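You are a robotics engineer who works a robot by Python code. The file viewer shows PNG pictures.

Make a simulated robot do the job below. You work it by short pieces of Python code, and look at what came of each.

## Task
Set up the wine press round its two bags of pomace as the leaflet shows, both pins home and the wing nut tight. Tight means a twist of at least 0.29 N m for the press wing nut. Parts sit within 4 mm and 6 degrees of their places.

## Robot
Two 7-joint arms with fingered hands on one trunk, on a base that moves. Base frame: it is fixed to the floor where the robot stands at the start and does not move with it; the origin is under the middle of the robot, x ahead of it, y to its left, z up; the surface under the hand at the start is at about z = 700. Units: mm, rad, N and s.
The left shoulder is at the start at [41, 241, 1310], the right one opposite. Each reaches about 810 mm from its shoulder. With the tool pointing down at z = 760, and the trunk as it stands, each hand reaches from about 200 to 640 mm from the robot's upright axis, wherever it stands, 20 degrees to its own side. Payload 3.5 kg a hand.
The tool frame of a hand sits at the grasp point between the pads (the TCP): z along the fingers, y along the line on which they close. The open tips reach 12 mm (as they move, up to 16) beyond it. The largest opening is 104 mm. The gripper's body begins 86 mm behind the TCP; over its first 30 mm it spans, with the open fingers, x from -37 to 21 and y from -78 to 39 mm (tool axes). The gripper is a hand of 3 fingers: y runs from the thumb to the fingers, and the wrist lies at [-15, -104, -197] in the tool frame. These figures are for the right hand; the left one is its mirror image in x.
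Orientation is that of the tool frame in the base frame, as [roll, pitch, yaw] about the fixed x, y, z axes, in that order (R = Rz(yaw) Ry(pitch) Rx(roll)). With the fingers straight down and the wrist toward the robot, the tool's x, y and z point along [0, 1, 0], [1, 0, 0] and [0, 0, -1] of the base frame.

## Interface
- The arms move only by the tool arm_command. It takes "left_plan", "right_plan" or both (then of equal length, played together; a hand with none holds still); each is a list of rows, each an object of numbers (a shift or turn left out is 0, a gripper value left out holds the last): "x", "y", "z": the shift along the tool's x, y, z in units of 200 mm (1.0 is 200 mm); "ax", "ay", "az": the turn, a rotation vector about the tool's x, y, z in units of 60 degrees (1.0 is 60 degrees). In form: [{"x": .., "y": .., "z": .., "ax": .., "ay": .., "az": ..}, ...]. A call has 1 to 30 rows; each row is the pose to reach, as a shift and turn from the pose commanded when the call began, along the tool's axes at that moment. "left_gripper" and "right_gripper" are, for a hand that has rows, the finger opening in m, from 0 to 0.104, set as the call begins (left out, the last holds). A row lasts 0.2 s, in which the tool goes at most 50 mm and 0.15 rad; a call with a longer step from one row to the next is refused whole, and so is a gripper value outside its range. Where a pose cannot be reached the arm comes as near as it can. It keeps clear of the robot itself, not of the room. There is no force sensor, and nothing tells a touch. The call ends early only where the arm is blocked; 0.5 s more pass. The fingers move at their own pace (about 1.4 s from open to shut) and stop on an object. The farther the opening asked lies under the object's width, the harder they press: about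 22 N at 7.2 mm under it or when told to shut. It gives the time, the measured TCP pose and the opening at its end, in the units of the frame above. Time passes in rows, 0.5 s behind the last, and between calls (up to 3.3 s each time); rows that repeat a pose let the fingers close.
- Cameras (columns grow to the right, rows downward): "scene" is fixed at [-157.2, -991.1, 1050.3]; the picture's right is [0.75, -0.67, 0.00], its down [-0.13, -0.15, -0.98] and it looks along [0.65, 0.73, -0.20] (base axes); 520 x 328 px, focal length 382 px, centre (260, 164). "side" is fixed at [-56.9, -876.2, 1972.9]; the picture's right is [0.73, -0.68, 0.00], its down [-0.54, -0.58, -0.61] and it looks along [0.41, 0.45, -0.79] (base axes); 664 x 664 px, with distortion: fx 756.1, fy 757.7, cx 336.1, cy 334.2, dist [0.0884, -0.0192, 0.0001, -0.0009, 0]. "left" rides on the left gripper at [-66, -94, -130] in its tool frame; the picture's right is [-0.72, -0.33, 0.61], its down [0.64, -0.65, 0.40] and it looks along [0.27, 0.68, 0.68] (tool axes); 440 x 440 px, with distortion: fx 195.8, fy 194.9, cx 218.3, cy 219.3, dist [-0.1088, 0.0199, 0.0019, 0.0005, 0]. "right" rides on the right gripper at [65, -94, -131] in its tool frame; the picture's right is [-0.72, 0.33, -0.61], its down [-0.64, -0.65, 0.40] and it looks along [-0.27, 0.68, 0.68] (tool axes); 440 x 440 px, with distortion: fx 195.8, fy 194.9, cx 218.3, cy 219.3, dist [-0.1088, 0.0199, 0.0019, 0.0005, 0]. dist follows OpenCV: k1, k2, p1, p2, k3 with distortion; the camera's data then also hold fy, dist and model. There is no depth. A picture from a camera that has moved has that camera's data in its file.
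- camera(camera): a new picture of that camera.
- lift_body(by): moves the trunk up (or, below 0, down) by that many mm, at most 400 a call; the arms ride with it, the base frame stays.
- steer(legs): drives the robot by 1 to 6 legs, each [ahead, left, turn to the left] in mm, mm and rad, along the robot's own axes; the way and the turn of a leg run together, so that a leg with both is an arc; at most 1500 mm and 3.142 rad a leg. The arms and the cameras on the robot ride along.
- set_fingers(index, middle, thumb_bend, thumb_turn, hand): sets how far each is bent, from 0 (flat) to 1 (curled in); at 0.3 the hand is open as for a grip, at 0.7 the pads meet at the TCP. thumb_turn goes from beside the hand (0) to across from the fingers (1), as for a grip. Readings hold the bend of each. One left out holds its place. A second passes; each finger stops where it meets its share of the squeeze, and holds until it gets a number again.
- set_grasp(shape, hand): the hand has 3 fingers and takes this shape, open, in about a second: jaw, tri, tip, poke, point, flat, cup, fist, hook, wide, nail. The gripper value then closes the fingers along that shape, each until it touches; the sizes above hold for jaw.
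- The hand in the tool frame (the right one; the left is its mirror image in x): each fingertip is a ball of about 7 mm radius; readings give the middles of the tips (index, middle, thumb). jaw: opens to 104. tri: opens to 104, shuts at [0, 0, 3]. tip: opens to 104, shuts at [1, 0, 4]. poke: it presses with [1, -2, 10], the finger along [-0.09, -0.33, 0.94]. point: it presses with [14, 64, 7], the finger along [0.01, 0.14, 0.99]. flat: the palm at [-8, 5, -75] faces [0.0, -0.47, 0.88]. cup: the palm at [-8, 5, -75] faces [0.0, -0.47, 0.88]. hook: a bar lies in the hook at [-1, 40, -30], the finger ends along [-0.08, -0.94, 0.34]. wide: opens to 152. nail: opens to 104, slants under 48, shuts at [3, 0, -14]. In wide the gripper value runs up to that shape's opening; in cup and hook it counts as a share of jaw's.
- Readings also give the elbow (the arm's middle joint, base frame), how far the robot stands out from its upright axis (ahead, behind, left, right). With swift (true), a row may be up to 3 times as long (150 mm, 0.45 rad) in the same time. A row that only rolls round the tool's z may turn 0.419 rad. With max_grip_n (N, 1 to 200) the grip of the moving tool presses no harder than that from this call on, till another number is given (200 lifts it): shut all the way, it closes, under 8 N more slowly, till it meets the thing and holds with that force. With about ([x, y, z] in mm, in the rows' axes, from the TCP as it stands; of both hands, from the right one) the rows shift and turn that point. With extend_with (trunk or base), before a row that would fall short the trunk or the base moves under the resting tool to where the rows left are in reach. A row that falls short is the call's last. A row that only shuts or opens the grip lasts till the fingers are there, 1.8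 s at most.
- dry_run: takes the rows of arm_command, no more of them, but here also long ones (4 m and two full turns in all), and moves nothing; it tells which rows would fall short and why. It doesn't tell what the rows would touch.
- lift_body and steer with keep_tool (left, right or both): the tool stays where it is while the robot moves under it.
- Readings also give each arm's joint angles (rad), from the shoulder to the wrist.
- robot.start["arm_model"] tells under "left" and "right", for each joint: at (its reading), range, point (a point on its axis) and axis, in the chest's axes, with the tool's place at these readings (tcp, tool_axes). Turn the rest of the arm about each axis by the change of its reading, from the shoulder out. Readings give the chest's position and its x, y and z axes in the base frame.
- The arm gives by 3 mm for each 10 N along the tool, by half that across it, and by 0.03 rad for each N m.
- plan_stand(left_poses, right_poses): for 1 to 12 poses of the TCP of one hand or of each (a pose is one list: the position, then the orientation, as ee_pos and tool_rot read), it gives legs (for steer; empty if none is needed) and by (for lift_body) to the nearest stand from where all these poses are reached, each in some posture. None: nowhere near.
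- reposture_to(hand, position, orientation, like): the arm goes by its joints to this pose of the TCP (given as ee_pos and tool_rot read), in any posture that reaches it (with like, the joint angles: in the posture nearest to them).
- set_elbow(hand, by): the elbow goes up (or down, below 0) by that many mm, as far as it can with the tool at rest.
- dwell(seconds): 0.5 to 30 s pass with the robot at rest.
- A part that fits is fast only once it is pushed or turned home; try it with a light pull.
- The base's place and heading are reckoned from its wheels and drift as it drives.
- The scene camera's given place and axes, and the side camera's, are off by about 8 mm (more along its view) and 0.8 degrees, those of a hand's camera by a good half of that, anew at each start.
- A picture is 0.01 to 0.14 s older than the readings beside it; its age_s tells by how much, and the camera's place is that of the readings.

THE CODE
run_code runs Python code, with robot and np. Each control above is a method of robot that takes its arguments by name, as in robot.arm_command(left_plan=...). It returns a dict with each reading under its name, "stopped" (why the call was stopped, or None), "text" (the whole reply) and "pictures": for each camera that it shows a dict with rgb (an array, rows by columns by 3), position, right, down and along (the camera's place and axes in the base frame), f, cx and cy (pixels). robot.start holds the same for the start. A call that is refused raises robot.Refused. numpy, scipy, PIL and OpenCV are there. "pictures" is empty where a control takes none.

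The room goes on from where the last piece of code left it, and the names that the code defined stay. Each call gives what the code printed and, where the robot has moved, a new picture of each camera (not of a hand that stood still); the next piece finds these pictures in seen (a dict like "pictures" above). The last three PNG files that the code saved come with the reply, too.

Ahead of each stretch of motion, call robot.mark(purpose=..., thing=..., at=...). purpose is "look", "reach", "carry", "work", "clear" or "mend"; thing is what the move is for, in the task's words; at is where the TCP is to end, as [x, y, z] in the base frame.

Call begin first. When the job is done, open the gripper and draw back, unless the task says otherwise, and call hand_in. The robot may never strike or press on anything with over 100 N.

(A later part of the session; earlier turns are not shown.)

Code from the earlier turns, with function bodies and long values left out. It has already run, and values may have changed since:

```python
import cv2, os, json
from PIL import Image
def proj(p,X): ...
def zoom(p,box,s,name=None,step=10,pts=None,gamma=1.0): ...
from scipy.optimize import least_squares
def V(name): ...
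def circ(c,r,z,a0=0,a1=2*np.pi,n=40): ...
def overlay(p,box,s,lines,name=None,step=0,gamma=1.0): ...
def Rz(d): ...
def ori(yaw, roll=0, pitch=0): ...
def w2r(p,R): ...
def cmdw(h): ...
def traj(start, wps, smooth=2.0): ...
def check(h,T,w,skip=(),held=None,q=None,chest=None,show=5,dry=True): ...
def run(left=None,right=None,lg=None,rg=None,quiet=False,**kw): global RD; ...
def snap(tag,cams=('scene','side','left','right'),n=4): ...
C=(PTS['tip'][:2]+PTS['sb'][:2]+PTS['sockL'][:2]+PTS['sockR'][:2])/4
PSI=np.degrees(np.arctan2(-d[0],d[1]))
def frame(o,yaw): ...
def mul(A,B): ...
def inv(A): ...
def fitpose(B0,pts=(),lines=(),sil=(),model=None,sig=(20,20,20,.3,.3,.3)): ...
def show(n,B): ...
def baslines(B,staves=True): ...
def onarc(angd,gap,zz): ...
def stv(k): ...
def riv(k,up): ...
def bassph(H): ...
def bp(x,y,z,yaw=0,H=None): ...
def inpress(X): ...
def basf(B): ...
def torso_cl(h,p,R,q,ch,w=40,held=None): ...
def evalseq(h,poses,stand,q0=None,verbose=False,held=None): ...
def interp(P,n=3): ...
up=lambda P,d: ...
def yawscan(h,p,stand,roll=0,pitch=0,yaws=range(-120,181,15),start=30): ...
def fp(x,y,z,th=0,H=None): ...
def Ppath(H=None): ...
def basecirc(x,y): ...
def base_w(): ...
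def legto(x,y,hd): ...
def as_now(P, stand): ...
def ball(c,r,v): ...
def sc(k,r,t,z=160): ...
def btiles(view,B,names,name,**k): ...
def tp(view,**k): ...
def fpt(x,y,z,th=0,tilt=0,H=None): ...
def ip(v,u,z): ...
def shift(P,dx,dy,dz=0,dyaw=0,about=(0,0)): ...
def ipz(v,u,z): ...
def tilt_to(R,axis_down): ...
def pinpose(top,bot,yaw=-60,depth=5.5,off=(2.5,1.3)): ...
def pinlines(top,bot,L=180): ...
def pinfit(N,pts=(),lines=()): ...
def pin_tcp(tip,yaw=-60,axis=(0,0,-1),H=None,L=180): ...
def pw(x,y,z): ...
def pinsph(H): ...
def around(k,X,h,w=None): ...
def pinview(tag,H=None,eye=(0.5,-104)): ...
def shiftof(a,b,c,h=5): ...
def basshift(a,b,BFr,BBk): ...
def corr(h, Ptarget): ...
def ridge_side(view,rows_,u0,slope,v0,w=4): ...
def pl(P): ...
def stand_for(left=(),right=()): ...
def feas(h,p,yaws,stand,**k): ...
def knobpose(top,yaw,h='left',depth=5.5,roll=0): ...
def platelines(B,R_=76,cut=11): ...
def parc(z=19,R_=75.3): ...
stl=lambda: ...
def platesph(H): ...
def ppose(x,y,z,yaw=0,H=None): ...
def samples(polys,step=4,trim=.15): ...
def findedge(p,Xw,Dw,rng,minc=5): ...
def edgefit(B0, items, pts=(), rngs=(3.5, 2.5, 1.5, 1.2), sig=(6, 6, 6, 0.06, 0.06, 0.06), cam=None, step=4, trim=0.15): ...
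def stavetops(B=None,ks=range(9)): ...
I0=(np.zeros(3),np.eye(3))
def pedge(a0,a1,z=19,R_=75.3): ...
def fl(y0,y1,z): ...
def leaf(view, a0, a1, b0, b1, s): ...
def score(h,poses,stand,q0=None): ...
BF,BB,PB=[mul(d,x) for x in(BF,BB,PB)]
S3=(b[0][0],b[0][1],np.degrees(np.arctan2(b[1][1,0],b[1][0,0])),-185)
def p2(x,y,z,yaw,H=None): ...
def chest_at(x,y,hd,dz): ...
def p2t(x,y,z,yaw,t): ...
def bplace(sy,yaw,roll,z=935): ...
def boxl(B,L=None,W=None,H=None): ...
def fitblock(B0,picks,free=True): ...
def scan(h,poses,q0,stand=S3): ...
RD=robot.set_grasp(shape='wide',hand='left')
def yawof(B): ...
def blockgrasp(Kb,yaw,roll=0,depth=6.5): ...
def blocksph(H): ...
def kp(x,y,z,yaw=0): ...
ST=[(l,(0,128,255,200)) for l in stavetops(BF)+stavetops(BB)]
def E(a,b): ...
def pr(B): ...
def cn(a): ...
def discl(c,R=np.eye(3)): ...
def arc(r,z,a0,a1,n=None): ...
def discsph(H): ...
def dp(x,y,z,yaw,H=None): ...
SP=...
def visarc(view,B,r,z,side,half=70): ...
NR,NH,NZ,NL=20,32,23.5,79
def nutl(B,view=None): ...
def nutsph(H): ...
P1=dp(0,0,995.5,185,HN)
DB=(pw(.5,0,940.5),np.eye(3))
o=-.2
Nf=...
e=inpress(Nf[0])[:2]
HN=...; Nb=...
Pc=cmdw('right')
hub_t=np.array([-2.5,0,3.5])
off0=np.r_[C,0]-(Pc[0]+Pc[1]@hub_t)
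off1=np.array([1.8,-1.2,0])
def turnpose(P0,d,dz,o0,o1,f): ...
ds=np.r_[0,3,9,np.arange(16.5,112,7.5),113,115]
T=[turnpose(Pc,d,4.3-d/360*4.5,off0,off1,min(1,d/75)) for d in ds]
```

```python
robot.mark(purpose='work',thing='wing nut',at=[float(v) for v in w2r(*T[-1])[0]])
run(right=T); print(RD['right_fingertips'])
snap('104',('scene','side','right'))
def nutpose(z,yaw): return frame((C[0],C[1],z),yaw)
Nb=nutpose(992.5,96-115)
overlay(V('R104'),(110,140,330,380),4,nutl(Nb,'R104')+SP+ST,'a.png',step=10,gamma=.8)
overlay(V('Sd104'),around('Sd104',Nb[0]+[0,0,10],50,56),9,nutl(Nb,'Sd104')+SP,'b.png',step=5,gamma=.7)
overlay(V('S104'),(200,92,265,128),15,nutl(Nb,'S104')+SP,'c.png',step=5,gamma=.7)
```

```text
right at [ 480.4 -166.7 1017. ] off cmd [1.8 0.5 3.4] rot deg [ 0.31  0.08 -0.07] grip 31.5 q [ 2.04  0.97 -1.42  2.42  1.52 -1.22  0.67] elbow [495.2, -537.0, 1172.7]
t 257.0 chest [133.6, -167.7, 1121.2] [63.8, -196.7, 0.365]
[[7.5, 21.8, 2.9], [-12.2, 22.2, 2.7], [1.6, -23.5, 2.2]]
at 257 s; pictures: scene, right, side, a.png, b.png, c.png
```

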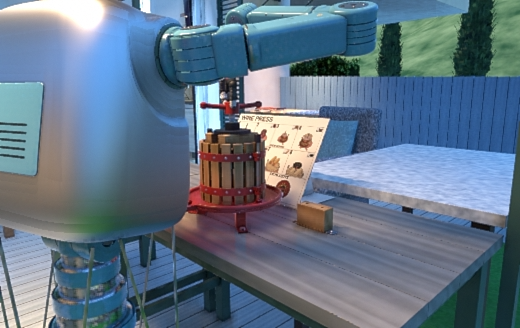

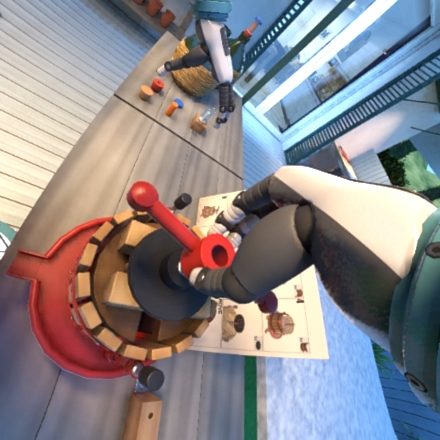

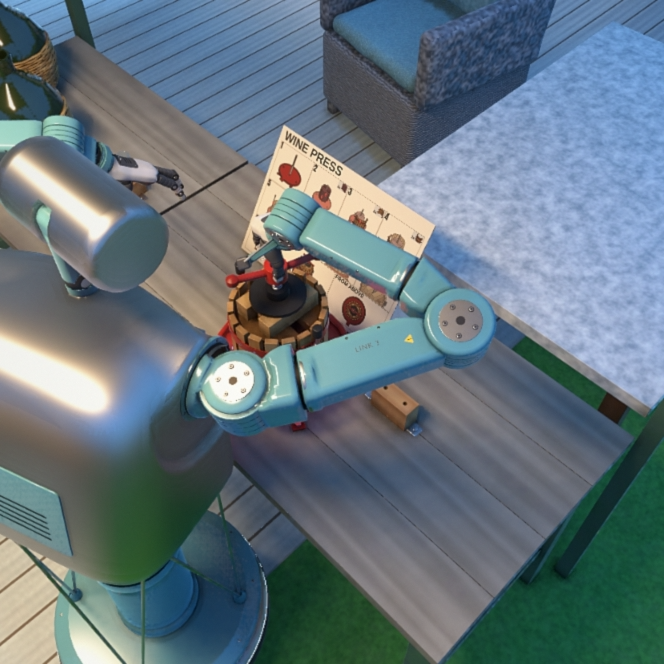

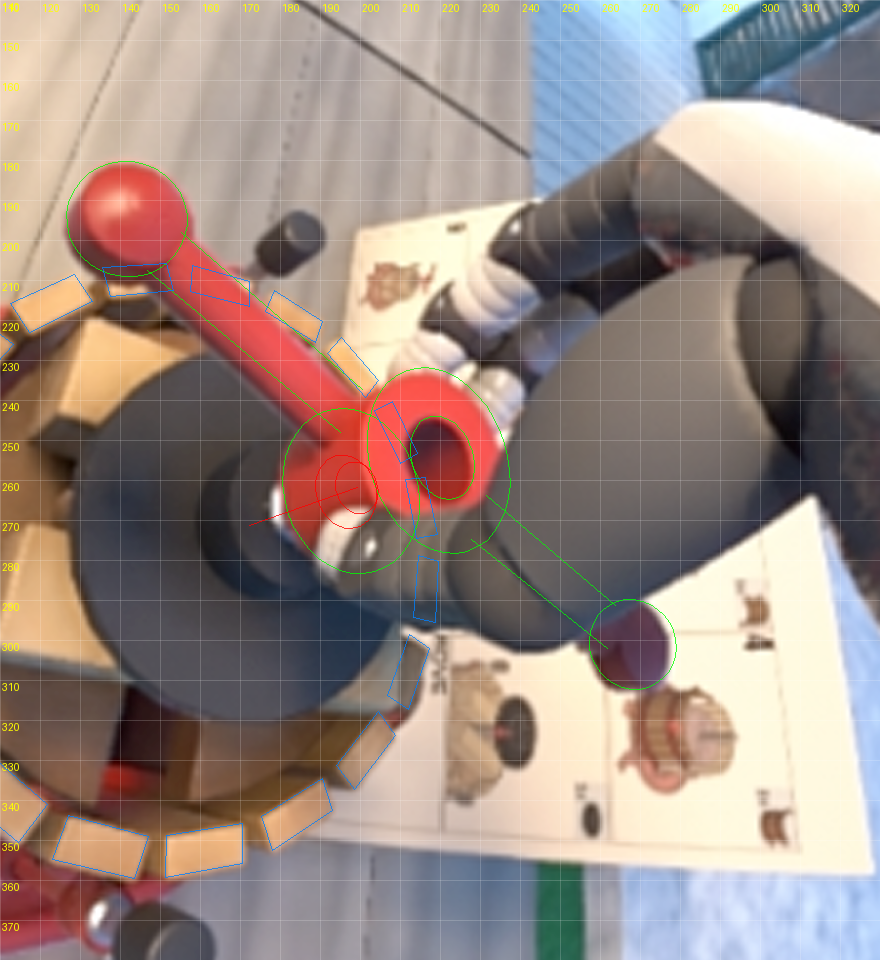

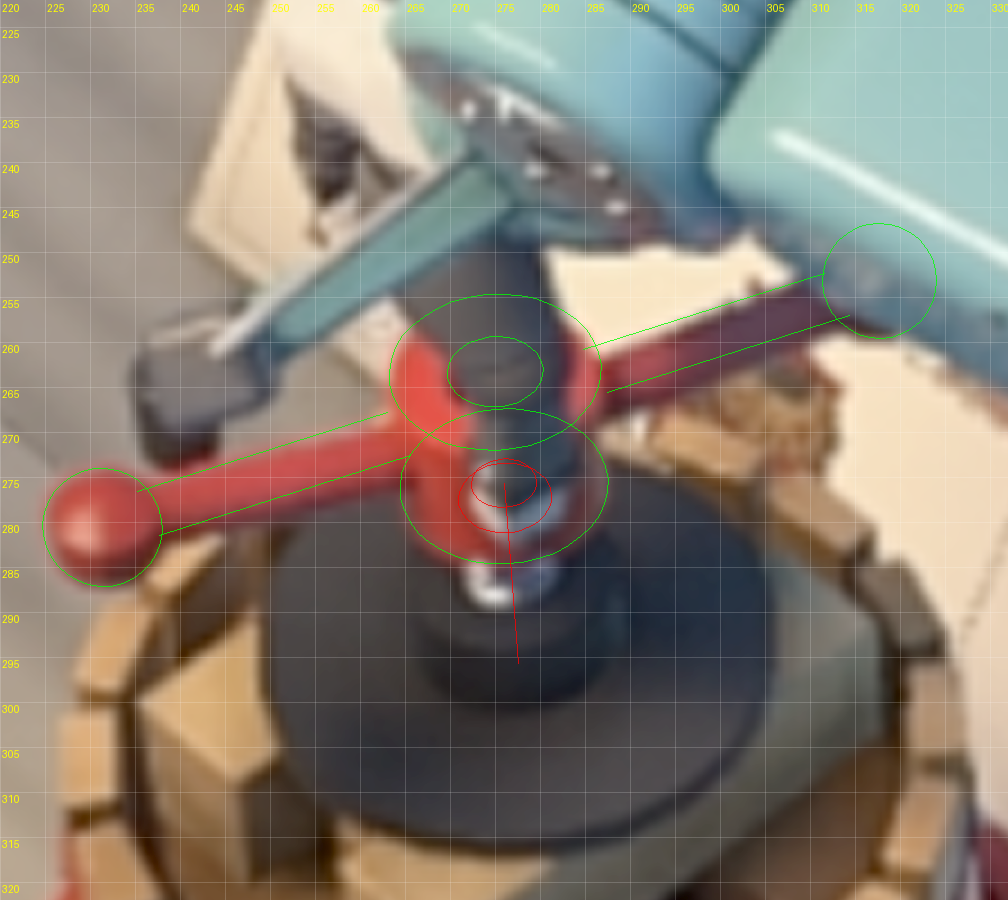

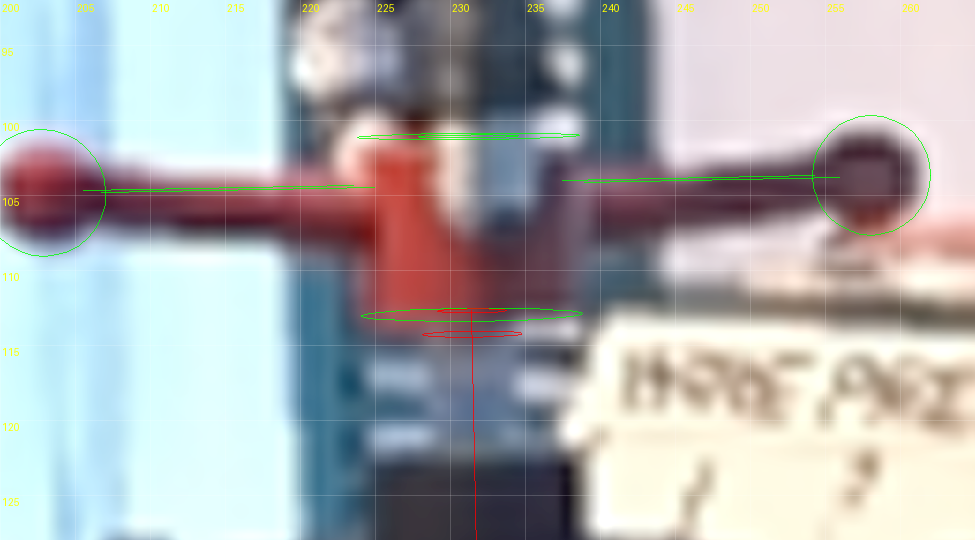

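```python
Pc=cmdw('right')
run(right=[(Pc[0]+[0,0,4],Pc[1]),(Pc[0]+[0,0,7.5],Pc[1])])
snap('105',('scene','side','right'))
def redcen(view,uv,r):
    im=V(view)['rgb'].astype(float); u,v=uv; ys,xs=np.mgrid[:im.shape[0],:im.shape[1]]
    m=(np.hypot(xs+.5-u,ys+.5-v)<r); red=np.clip(im[...,0]-.5*(im[...,1]+im[...,2])-15,0,None)*m
    return (red*(xs+.5)).sum()/red.sum(),(red*(ys+.5)).sum()/red.sum()
for k in ('104','105'): print(k,np.round(redcen('S'+k,(202.8,104.7),5),2),np.round(redcen('Sd'+k,(231.3,280.5),8),2),np.round(redcen('R'+k,(141.5,194.5),17),2))
overlay(V('S105'),(196,92,266,128),14,nutl(Nb,'S105')+SP,'c.png',step=5,gamma=.7)
```

```text
right at [ 480.3 -168.1 1018.8] off cmd [ 1.7 -0.9 -2.3] rot deg [ 0.02  0.13 -0.08] grip 31.5 q [ 2.05  0.96 -1.42  2.42  1.53 -1.23  0.68] elbow [494.6, -533.4, 1175.5]
t 257.5 chest [134.3, -167.9, 1121.2] [63.4, -193.0, 0.365]
104 [203.36 104.58] [231.79 280.1 ] [143.16 193.94]
105 [203.26 104.54] [231.76 280.05] [143.29 194.05]
at 258 s; pictures: scene, side, c.png
```

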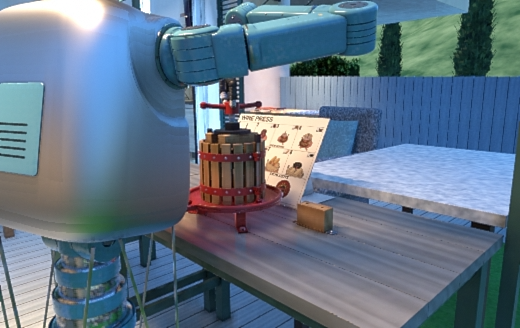

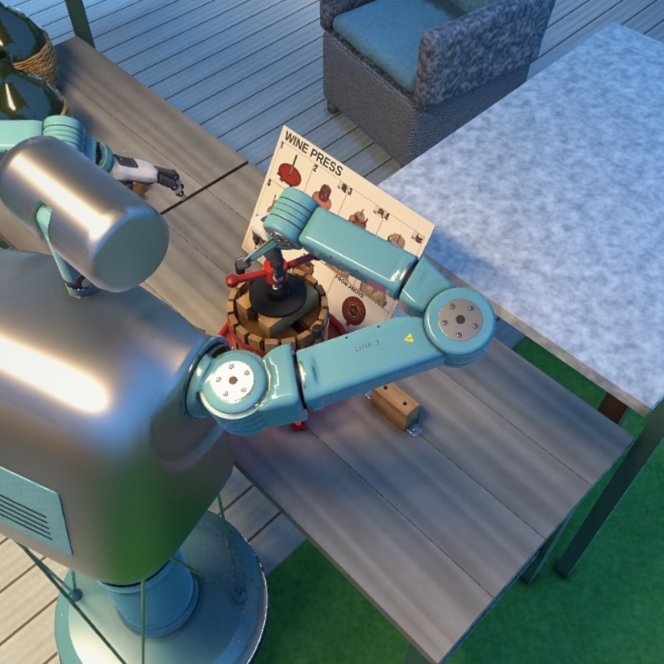

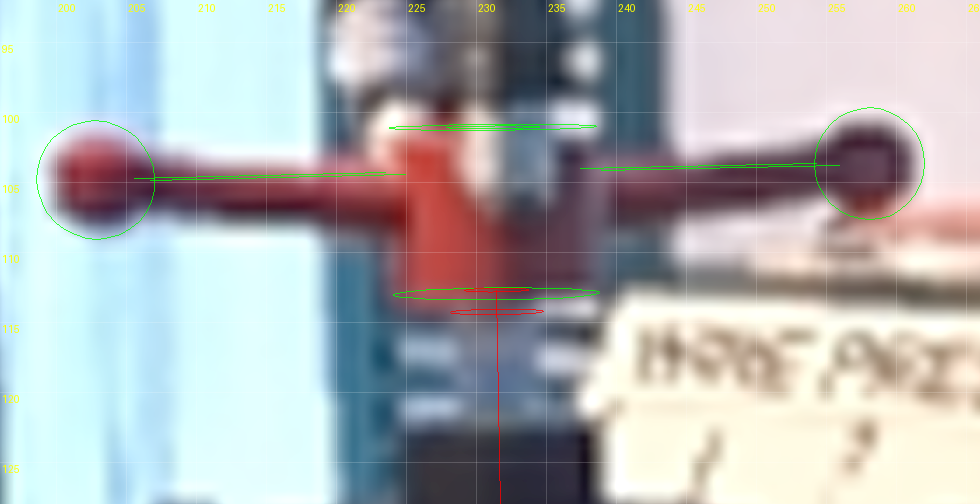

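```python
def shiftof(a,b,box):
    A=cv2.cvtColor(V(a)['rgb'].astype(np.float32),cv2.COLOR_RGB2GRAY)[box[1]:box[3],box[0]:box[2]]; B_=cv2.cvtColor(V(b)['rgb'].astype(np.float32),cv2.COLOR_RGB2GRAY)[box[1]:box[3],box[0]:box[2]]
    M=np.eye(2,3,dtype=np.float32); cv2.findTransformECC(A,B_,M,cv2.MOTION_TRANSLATION); return M[:,2].round(2)
for n,box in dict(base=(190,520,275,655),column=(100,590,200,640),chest=(0,440,80,560),head=(90,190,175,295),holder=(365,375,425,440),lefthand=(110,150,190,200)).items():
    print(n,shiftof('Sd104','Sd105',box),shiftof('Sd103','Sd104',box))
print(shiftof('S104','S105',(50,240,135,328)),shiftof('S104','S105',(0,70,50,190)))
print(RD['text'])
```

```text
base [ 0.   -0.06] [-0.04 -0.09]
column [ 0.09 -0.14] [ 0.03 -0.05]
chest [ 0.22 -0.38] [-0.1  -0.65]
head [ 0.33 -0.28] [-0.18 -0.9 ]
holder [-0.17 -0.2 ] [0.43 0.65]
lefthand [ 0.19 -0.08] [-0.02 -0.29]
[ 0.14 -0.09] [ 0.37 -0.  ]
time: 257.5
left_ee_pos: [433.9, 170.1, 938.1]
left_tool_rot: [3.137, -0.002, 1.398]
left_grip_width: 130.0
left_shape: wide
left_bend: [0.23, 0.23, 0.0, 1.0]
left_fingertips: [[-6.0, 71.8, -5.6], [11.4, 72.7, -4.1], [-0.3, -72.2, -5.4]]
left_joint angles: [1.892, 1.166, -1.632, 2.255, 1.255, -1.035, 0.651]
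left_elbow: [104.2, 367.1, 1132.6]
right_ee_pos: [474.4, -166.7, 1018.8]
right_tool_rot: [-3.126, 0.058, 2.789]
right_grip_width: 31.5
right_shape: jaw
right_bend: [0.59, 0.58, 0.56, 1.0]
right_fingertips: [[7.3, 21.6, 4.0], [-11.4, 23.3, 4.3], [1.6, -23.5, 2.2]]
right_joint angles: [2.046, 0.963, -1.417, 2.423, 1.527, -1.225, 0.675]
right_elbow: [494.6, -533.4, 1175.5]
right joints allow a turn about the tool's z of: [2.967, -3.665]
trunk travel left (down, up): [-215.0, 539.0]
robot x, y, heading: [63.4, -193.0, 0.365]
stands out: [560.0, 240.0, 570.0, 536.0]
chest position: [134.3, -167.9, 1121.2]
chest axes: [[0.9133, 0.3512, -0.206], [-0.359, 0.9333, -0.0002], [0.1922, 0.0742, 0.9785]]
at 258 s; pictures: none, as the robot has not moved
```

```python
CL=np.array([-1.7,2,3.7])   # middle of the shut fingertips
OFF=np.array([1.6,-1.2,0])
def crank(th,z,r=57,yaw=130):
    R=ori(yaw); return np.array([C[0]+r*np.cos(np.radians(th)),C[1]+r*np.sin(np.radians(th)),z])-R@CL-OFF,R
q=np.array(RD['right_joint angles'])
for yaw in (100,115,130,145):
    ps=[(pw(0,0,1040),ori(y)) for y in np.linspace(70,yaw,4)]+[crank(t,1004-(41-t)/360*12,57,yaw) for t in np.arange(41,-700,-40)]
    e,m,t,sw,_=evalseq('right',ps[3:],S3,q0=evalseq('right',ps[:4],S3,q0=q)[4]); print(yaw,round(e),round(m,2),round(t),round(sw))
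```

```text
100 0 0.04 81 359
115 0 0.15 103 386
130 0 0.25 95 413
145 0 0.35 90 438
at 258 s; pictures: none, as the robot has not moved
```

```python
Pc=cmdw('right')
robot.mark(purpose='work',thing='wing nut',at=[float(v) for v in w2r(*crank(41,1004))[0]])
Pn=(Pc[0]+[0,0,-1.5],Pc[1])
run(right=[Pn,Pn,(Pc[0]+[0,0,9],Pc[1]),(Pc[0]+[0,0,22],Pc[1])],rg=48)
snap('106',('scene','side'))
for k in ('105','106'): print(k,np.round(redcen('S'+k,(202.8,104.7),5),2),np.round(redcen('Sd'+k,(231.3,280.5),8),2))
T=traj(cmdw('right'),[(*crank(62,1042,57,112),30,.14),(*crank(52,1022,57,124),20,.14),(*crank(41,1004),20,.14)],1)
print(len(T))
zoom(V('S106'),(196,88,266,128),14,step=5,gamma=.7).save('c.png')
```

```text
right at [ 481.5 -168.3 1043. ] off cmd [ 2.9 -1.2 -0.1] rot deg [-0.07  0.04 -0.15] grip 47.8 q [ 2.09  0.95 -1.37  2.38  1.61 -1.26  0.65] elbow [494.2, -531.8, 1184.5]
t 258.8 chest [133.9, -168.4, 1121.5] [63.4, -193.1, 0.365]
105 [203.26 104.54] [231.76 280.05]
106 [203.4  104.52] [231.74 280.04]
9
at 259 s; pictures: scene, right, side, c.png
```

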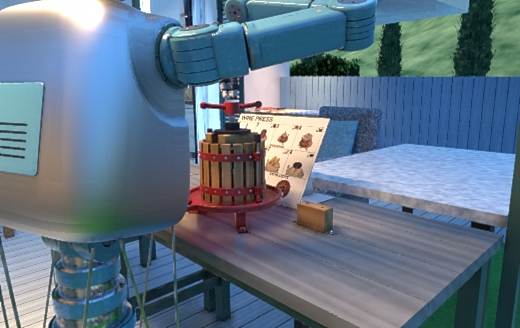

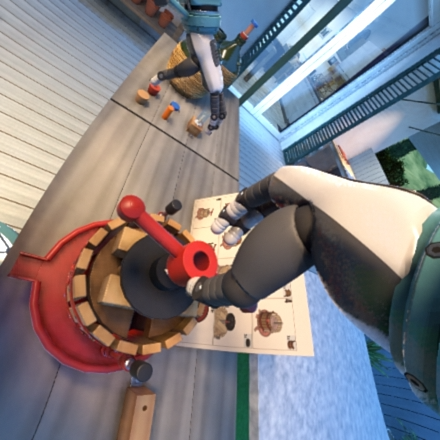

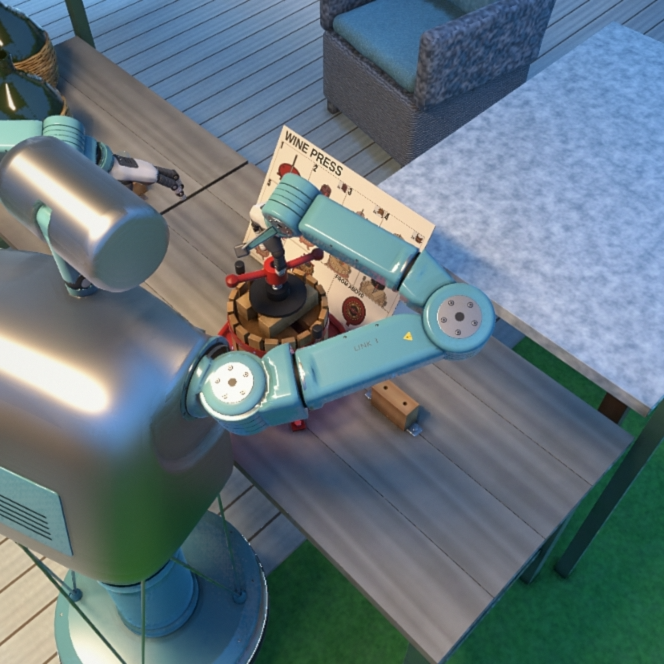

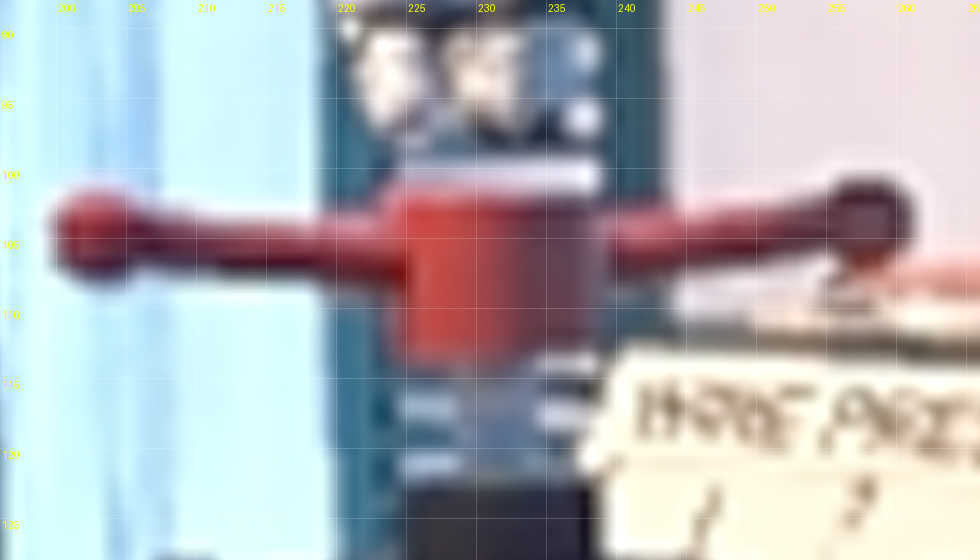

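```python
ths=41-np.cumsum([14]+[24]*19+[12])
Tc=[crank(t,1004-(41-t)/360*5) for t in ths]; print(ths[-1],len(T+Tc))
run(right=T+Tc,rg=0)
print(RD['right_fingertips'])
snap('107',('scene','side','right'))
NZ=26
def nutfit(tag,picks,z0,y0):
    def f(x):
        B=nutpose(x[0],x[1]); return np.concatenate([proj(V(v+tag),B[1]@np.array(X,float)+B[0])[0]-u for v,X,u in picks])
    s=least_squares(f,[z0,y0]); print(tag,s.x.round(2),s.fun.round(1)); return s.x
Nb=nutpose(990-5*(-19-(ths[-1]-22))/360,ths[-1]-22)
overlay(V('R107'),(80,120,340,380),4,nutl(Nb,'R107')+SP+ST,'a.png',step=10,gamma=.8)
overlay(V('Sd107'),around('Sd107',Nb[0]+[0,0,10],50,56),9,nutl(Nb,'Sd107')+SP,'b.png',step=5,gamma=.7)
overlay(V('S107'),(196,92,266,128),14,nutl(Nb,'S107')+SP,'c.png',step=5,gamma=.7)
```

```text
-441 30
right at [ 494.5 -228.6 1001.4] off cmd [ 4.2 -1.5  0.4] rot deg [-0.07 -0.06 -0.06] grip 0.1 q [ 1.73  1.05 -1.23  2.06  2.18 -1.42 -0.85] elbow [491.1, -555.4, 1119.1]
t 265.1 chest [132.7, -167.5, 1123.4] [63.4, -193.1, 0.365]
[[7.1, 1.9, 4.3], [-12.1, 0.5, 2.0], [-1.6, -0.6, 0.3]]
at 265 s; pictures: scene, right, side, a.png, b.png, c.png
```

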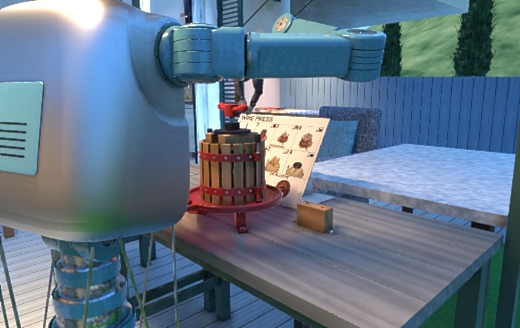

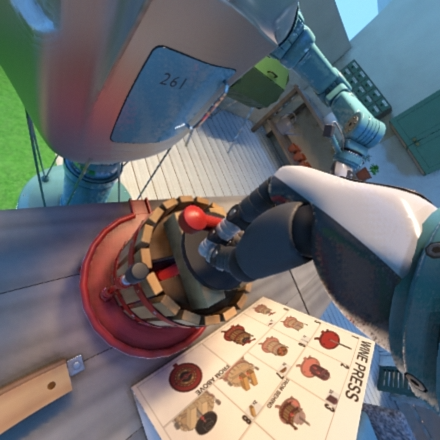

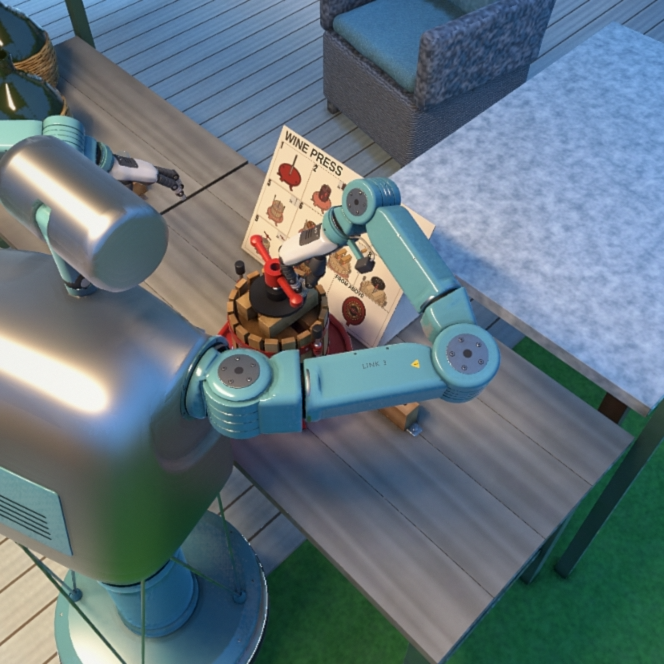

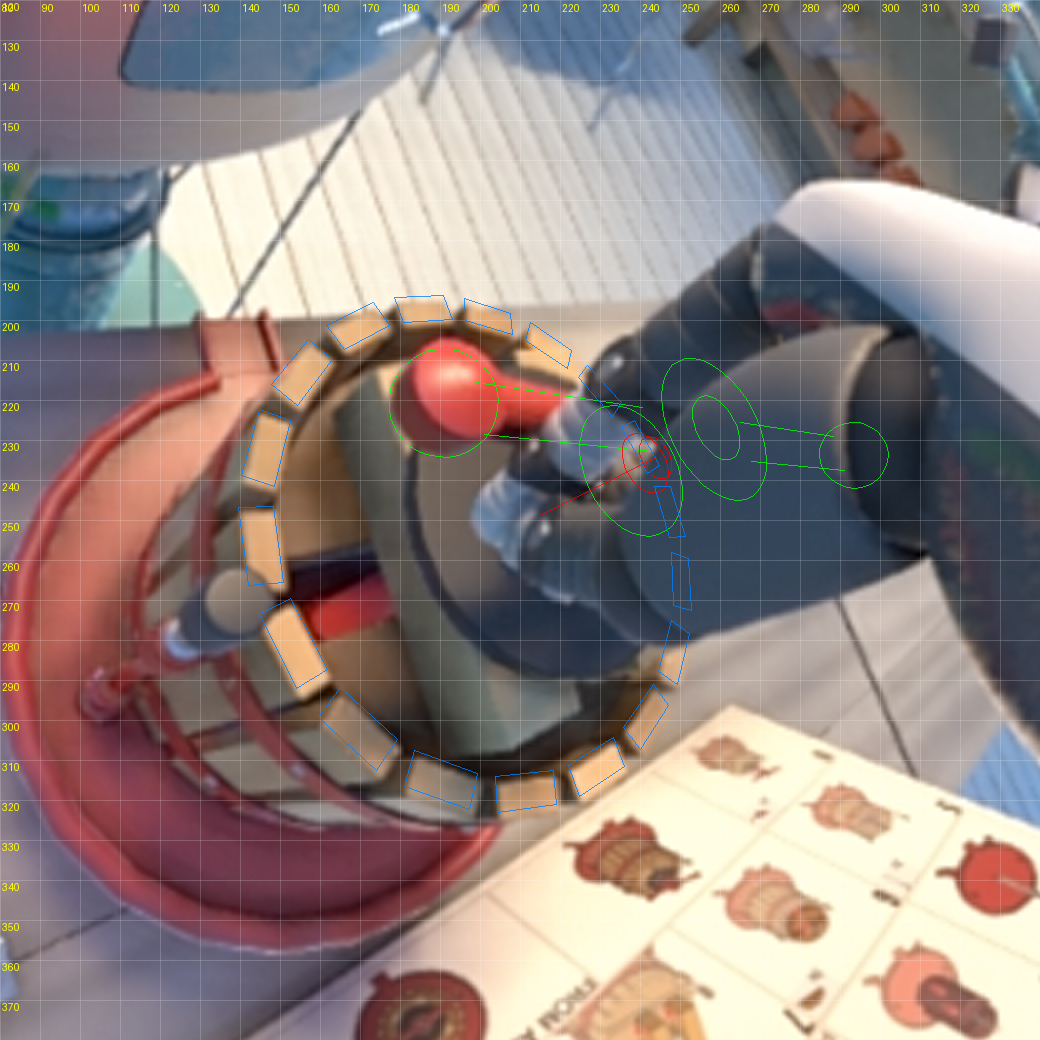

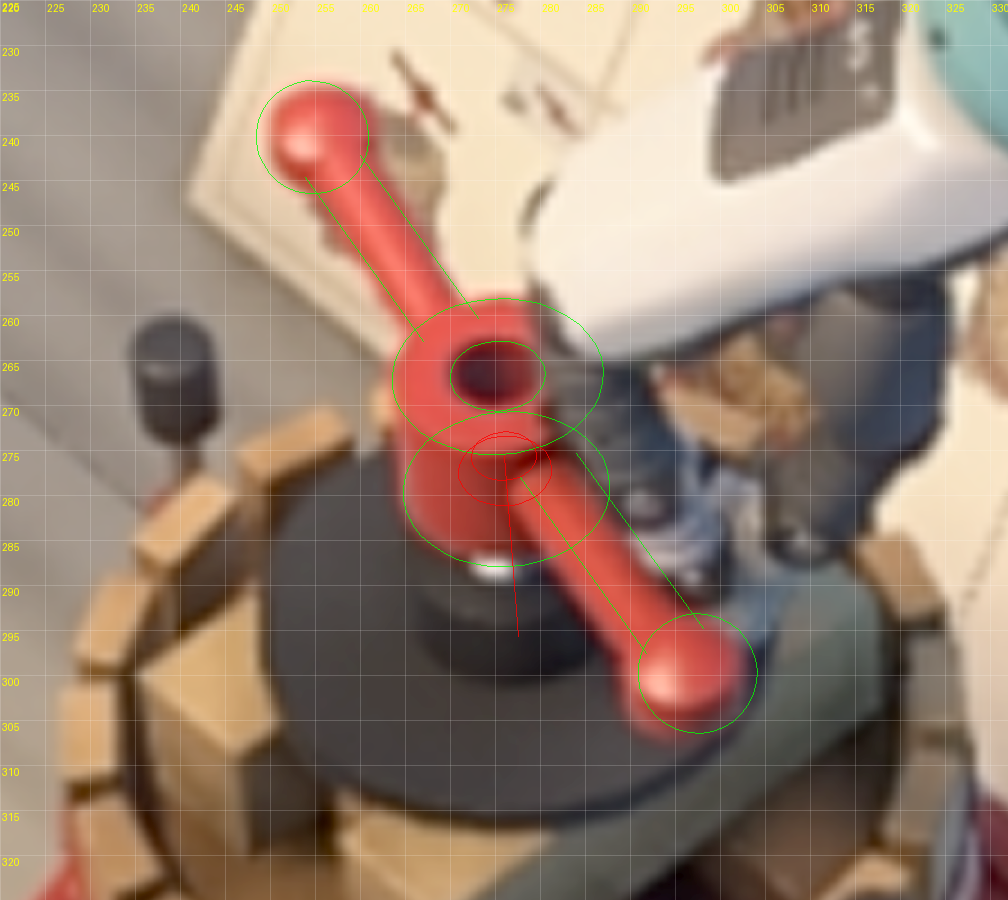

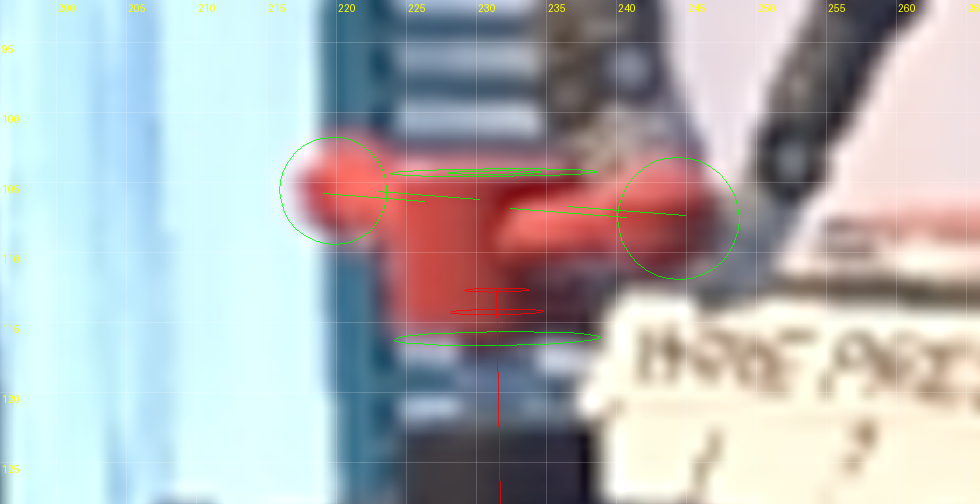

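```python
def prof(tag,cols=(225,228),rows_=(110,128)):
    im=V('S'+tag)['rgb'].astype(float)[rows_[0]:rows_[1],cols[0]:cols[1]].mean(1)
    for i,c in enumerate(im): print(rows_[0]+i,c.round(0),end=' | ')
    print()
TH=ths[-1]; ZF=1004-(41-TH)/360*5+1
ths=TH-np.cumsum([14]+[27]*28+[12])
Tc=[crank(t,ZF-(TH-t)/360*4.2) for t in ths]; ZF-=(TH-ths[-1])/360*4.2; TH=ths[-1]
robot.mark(purpose='work',thing='wing nut',at=[float(v) for v in w2r(*Tc[-1])[0]])
run(right=Tc)
snap('108',('scene','side','right'))
Nb=nutpose(984.8-4*(-465-(TH-23))/360,TH-23); print(TH,Nb[0])
overlay(V('R108'),(80,120,340,380),4,nutl(Nb,'R108')+SP+ST,'a.png',step=10,gamma=.8)
overlay(V('Sd108'),around('Sd108',Nb[0]+[0,0,10],50,56),9,nutl(Nb,'Sd108')+SP,'b.png',step=5,gamma=.7)
overlay(V('S108'),(196,96,266,136),14,nutl(Nb,'S108')+SP,'c.png',step=5,gamma=.7)
for k in ('106','107','108'): prof(k)
```

```text
right at [ 436.3 -206.6  994.4] off cmd [ 0.5 -1.5  1.5] rot deg [-0.14  0.03 -0.06] grip 0.1 q [ 1.74  1.01 -1.24  2.25  2.13 -1.29 -0.64] elbow [497.4, -543.4, 1119.1]
t 271.5 chest [132.8, -167.4, 1123.2] [63.4, -193.1, 0.365]
-1223 [ 482.914 -169.362  976.122]
110 [151.  44.  44.] | 111 [150.  44.  45.] | 112 [144.  45.  47.] | 113 [129.  56.  62.] | 114 [88. 58. 72.] | 115 [53. 61. 81.] | 116 [ 77. 101. 126.] | 117 [122. 148. 175.] | 118 [ 78. 106. 132.] | 119 [37. 68. 93.] | 120 [ 60.  91. 118.] | 121 [130. 156. 186.] | 122 [ 84. 101. 126.] | 123 [32. 42. 58.] | 124 [26. 32. 43.] | 125 [27. 30. 39.] | 126 [27. 29. 37.] | 127 [29. 31. 39.] | 
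110 [182.  51.  49.] | 111 [179.  51.  50.] | 112 [177.  49.  48.] | 113 [175.  50.  48.] | 114 [168.  51.  52.] | 115 [149.  61.  70.] | 116 [129.  90. 110.] | 117 [136. 141. 169.] | 118 [ 80. 106. 133.] | 119 [37. 69. 94.] | 120 [ 59.  90. 118.] | 121 [132. 157. 187.] | 122 [ 83.  99. 123.] | 123 [38. 45. 60.] | 124 [33. 35. 45.] | 125 [34. 35. 42.] | 126 [34. 35. 41.] | 127 [35. 35. 41.] | 
110 [ 73.  83. 100.] | 111 [ 67.  86. 112.] | 112 [ 72.  95. 127.] | 113 [ 75.  98. 131.] | 114 [ 77.  98. 130.] | 115 [ 77.  97. 126.] | 116 [ 84.  96. 120.] | 117 [88. 81. 98.] | 118 [79. 48. 61.] | 119 [71. 38. 54.] | 120 [ 94.  87. 113.] | 121 [158. 177. 210.] | 122 [ 85. 107. 135.] | 123 [24. 37. 54.] | 124 [22. 27. 38.] | 125 [24. 27. 35.] | 126 [26. 28. 35.] | 127 [27. 29. 35.] |
at 272 s; pictures: scene, right, side, a.png, b.png, c.png
```

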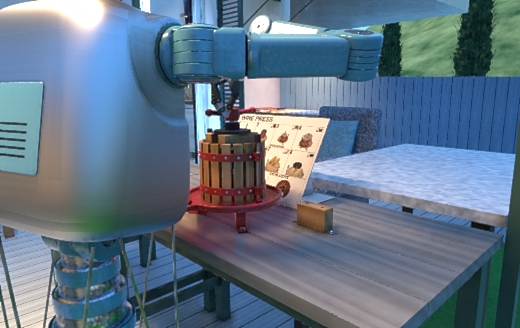

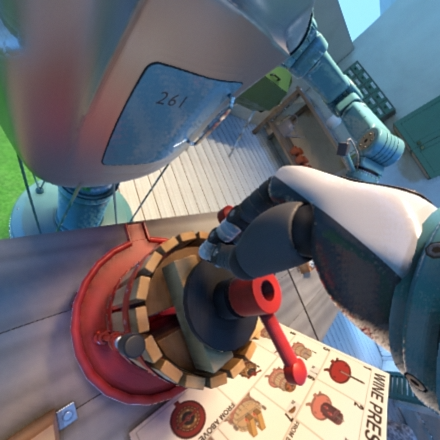

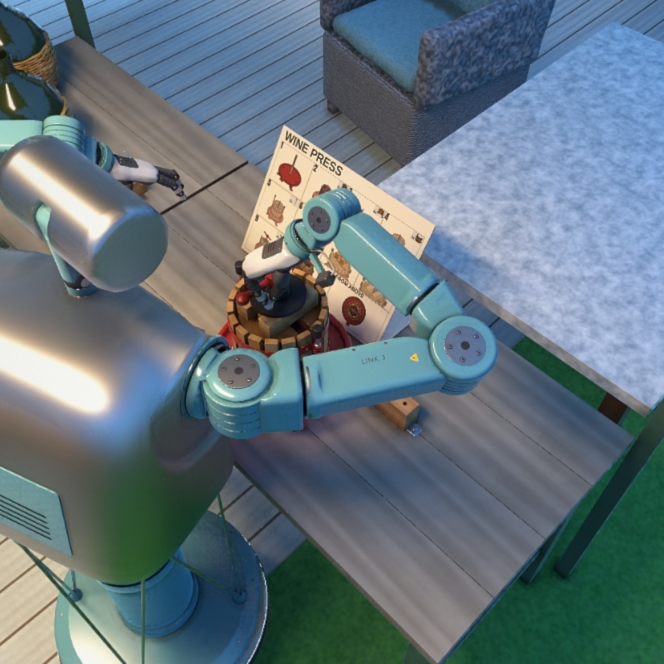

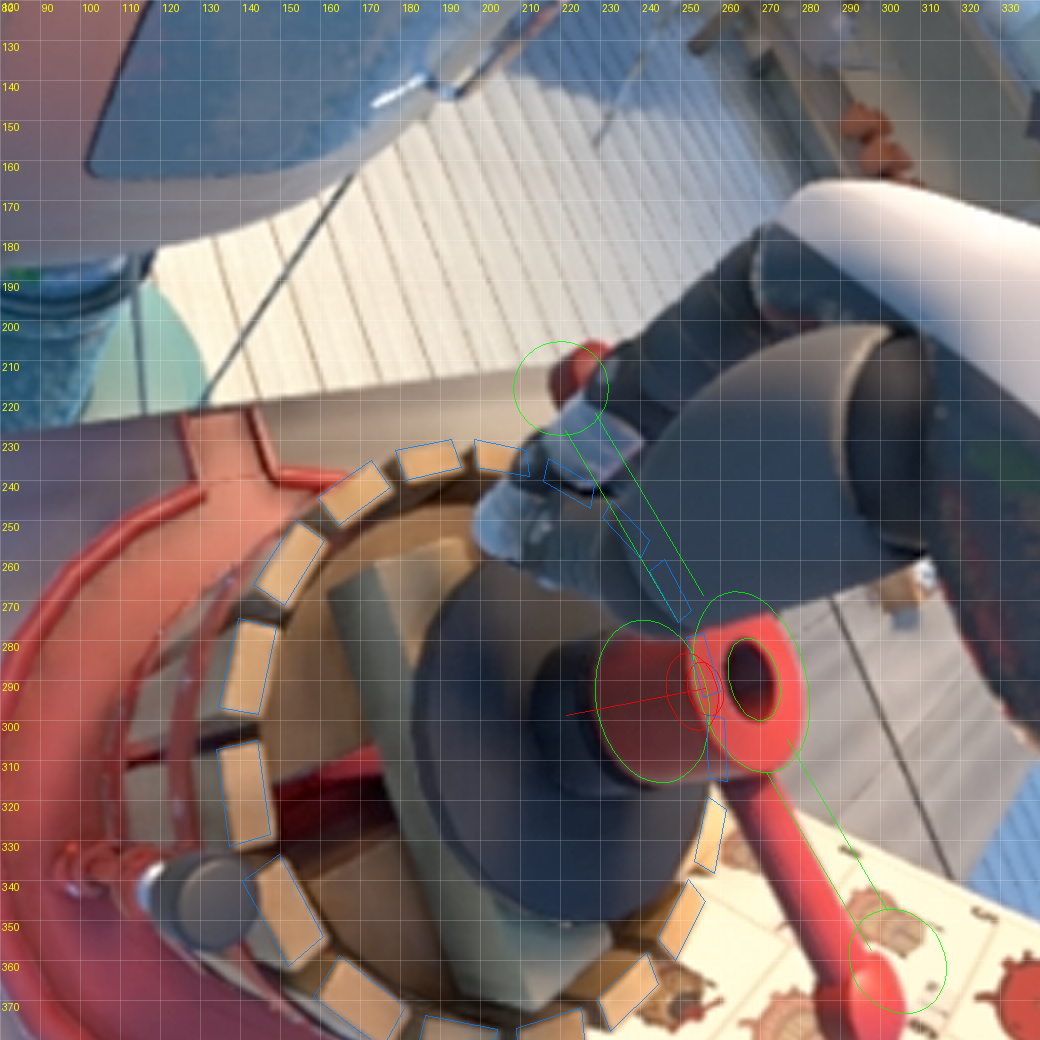

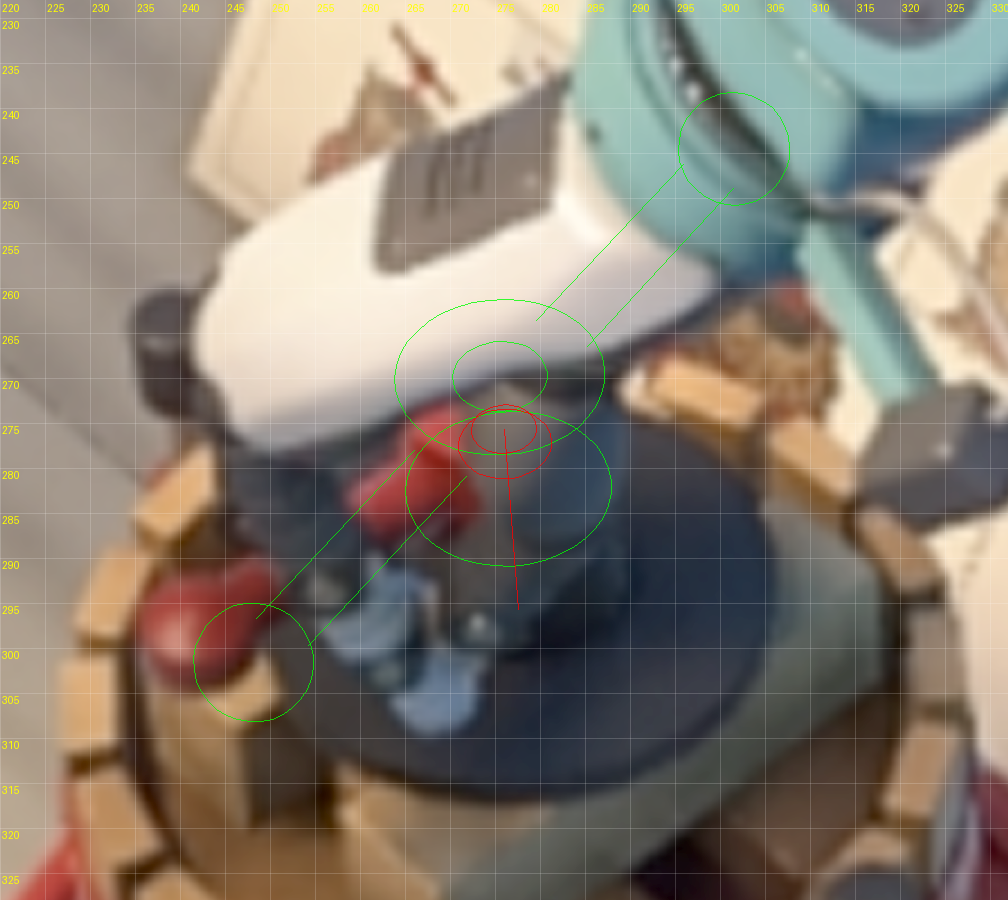

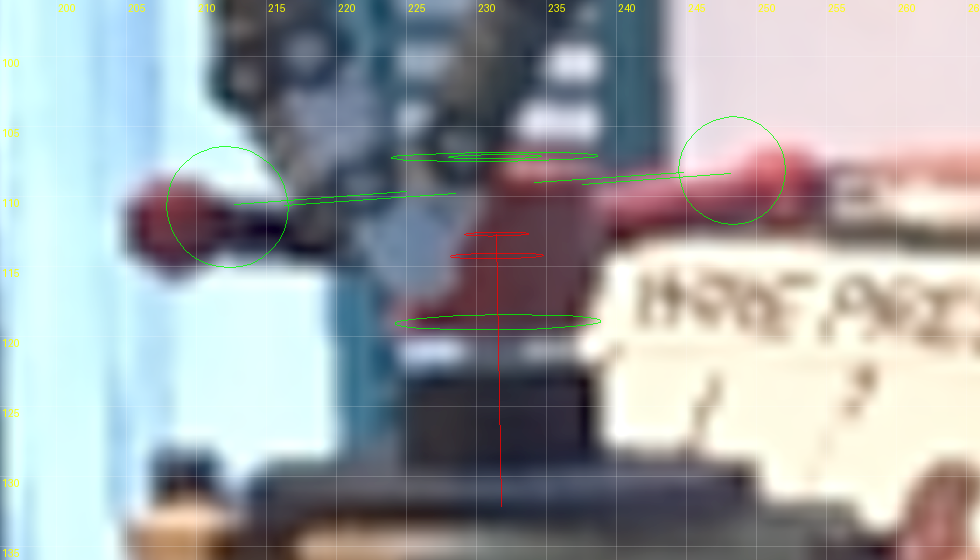

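```python
edgefit(I0,[('R108',stavetops(BB,range(0,5))+stavetops(BF,range(3,9)))],cam='R108',sig=(2,2,2,.006,.006,.006))
L=[(circ(C,20,z),c) for z,c in ((946.5,(0,255,255,200)),(967.5,(255,255,0,200)))]+[(circ(C,19,974),(0,255,0,200)),(circ(C,19,1006),(0,255,0,200))]
W=Image.new('RGB',(1000,1200))
W.paste(zoom(V('R108'),(200,265,300,325),10,step=5,gamma=.45),(0,0)); W.paste(overlay(V('R108'),(200,265,300,325),10,L,step=0,gamma=.45),(0,600)); W.save('a.png')
zoom(V('S108'),(218,104,246,132),30,step=2,gamma=.6).save('c.png')
```

```text
edgefit n 88 med 0.2 x [-1.  -1.1  0.2] [ 0.16  0.02 -0.01]
at 272 s; pictures: a.png, c.png
```

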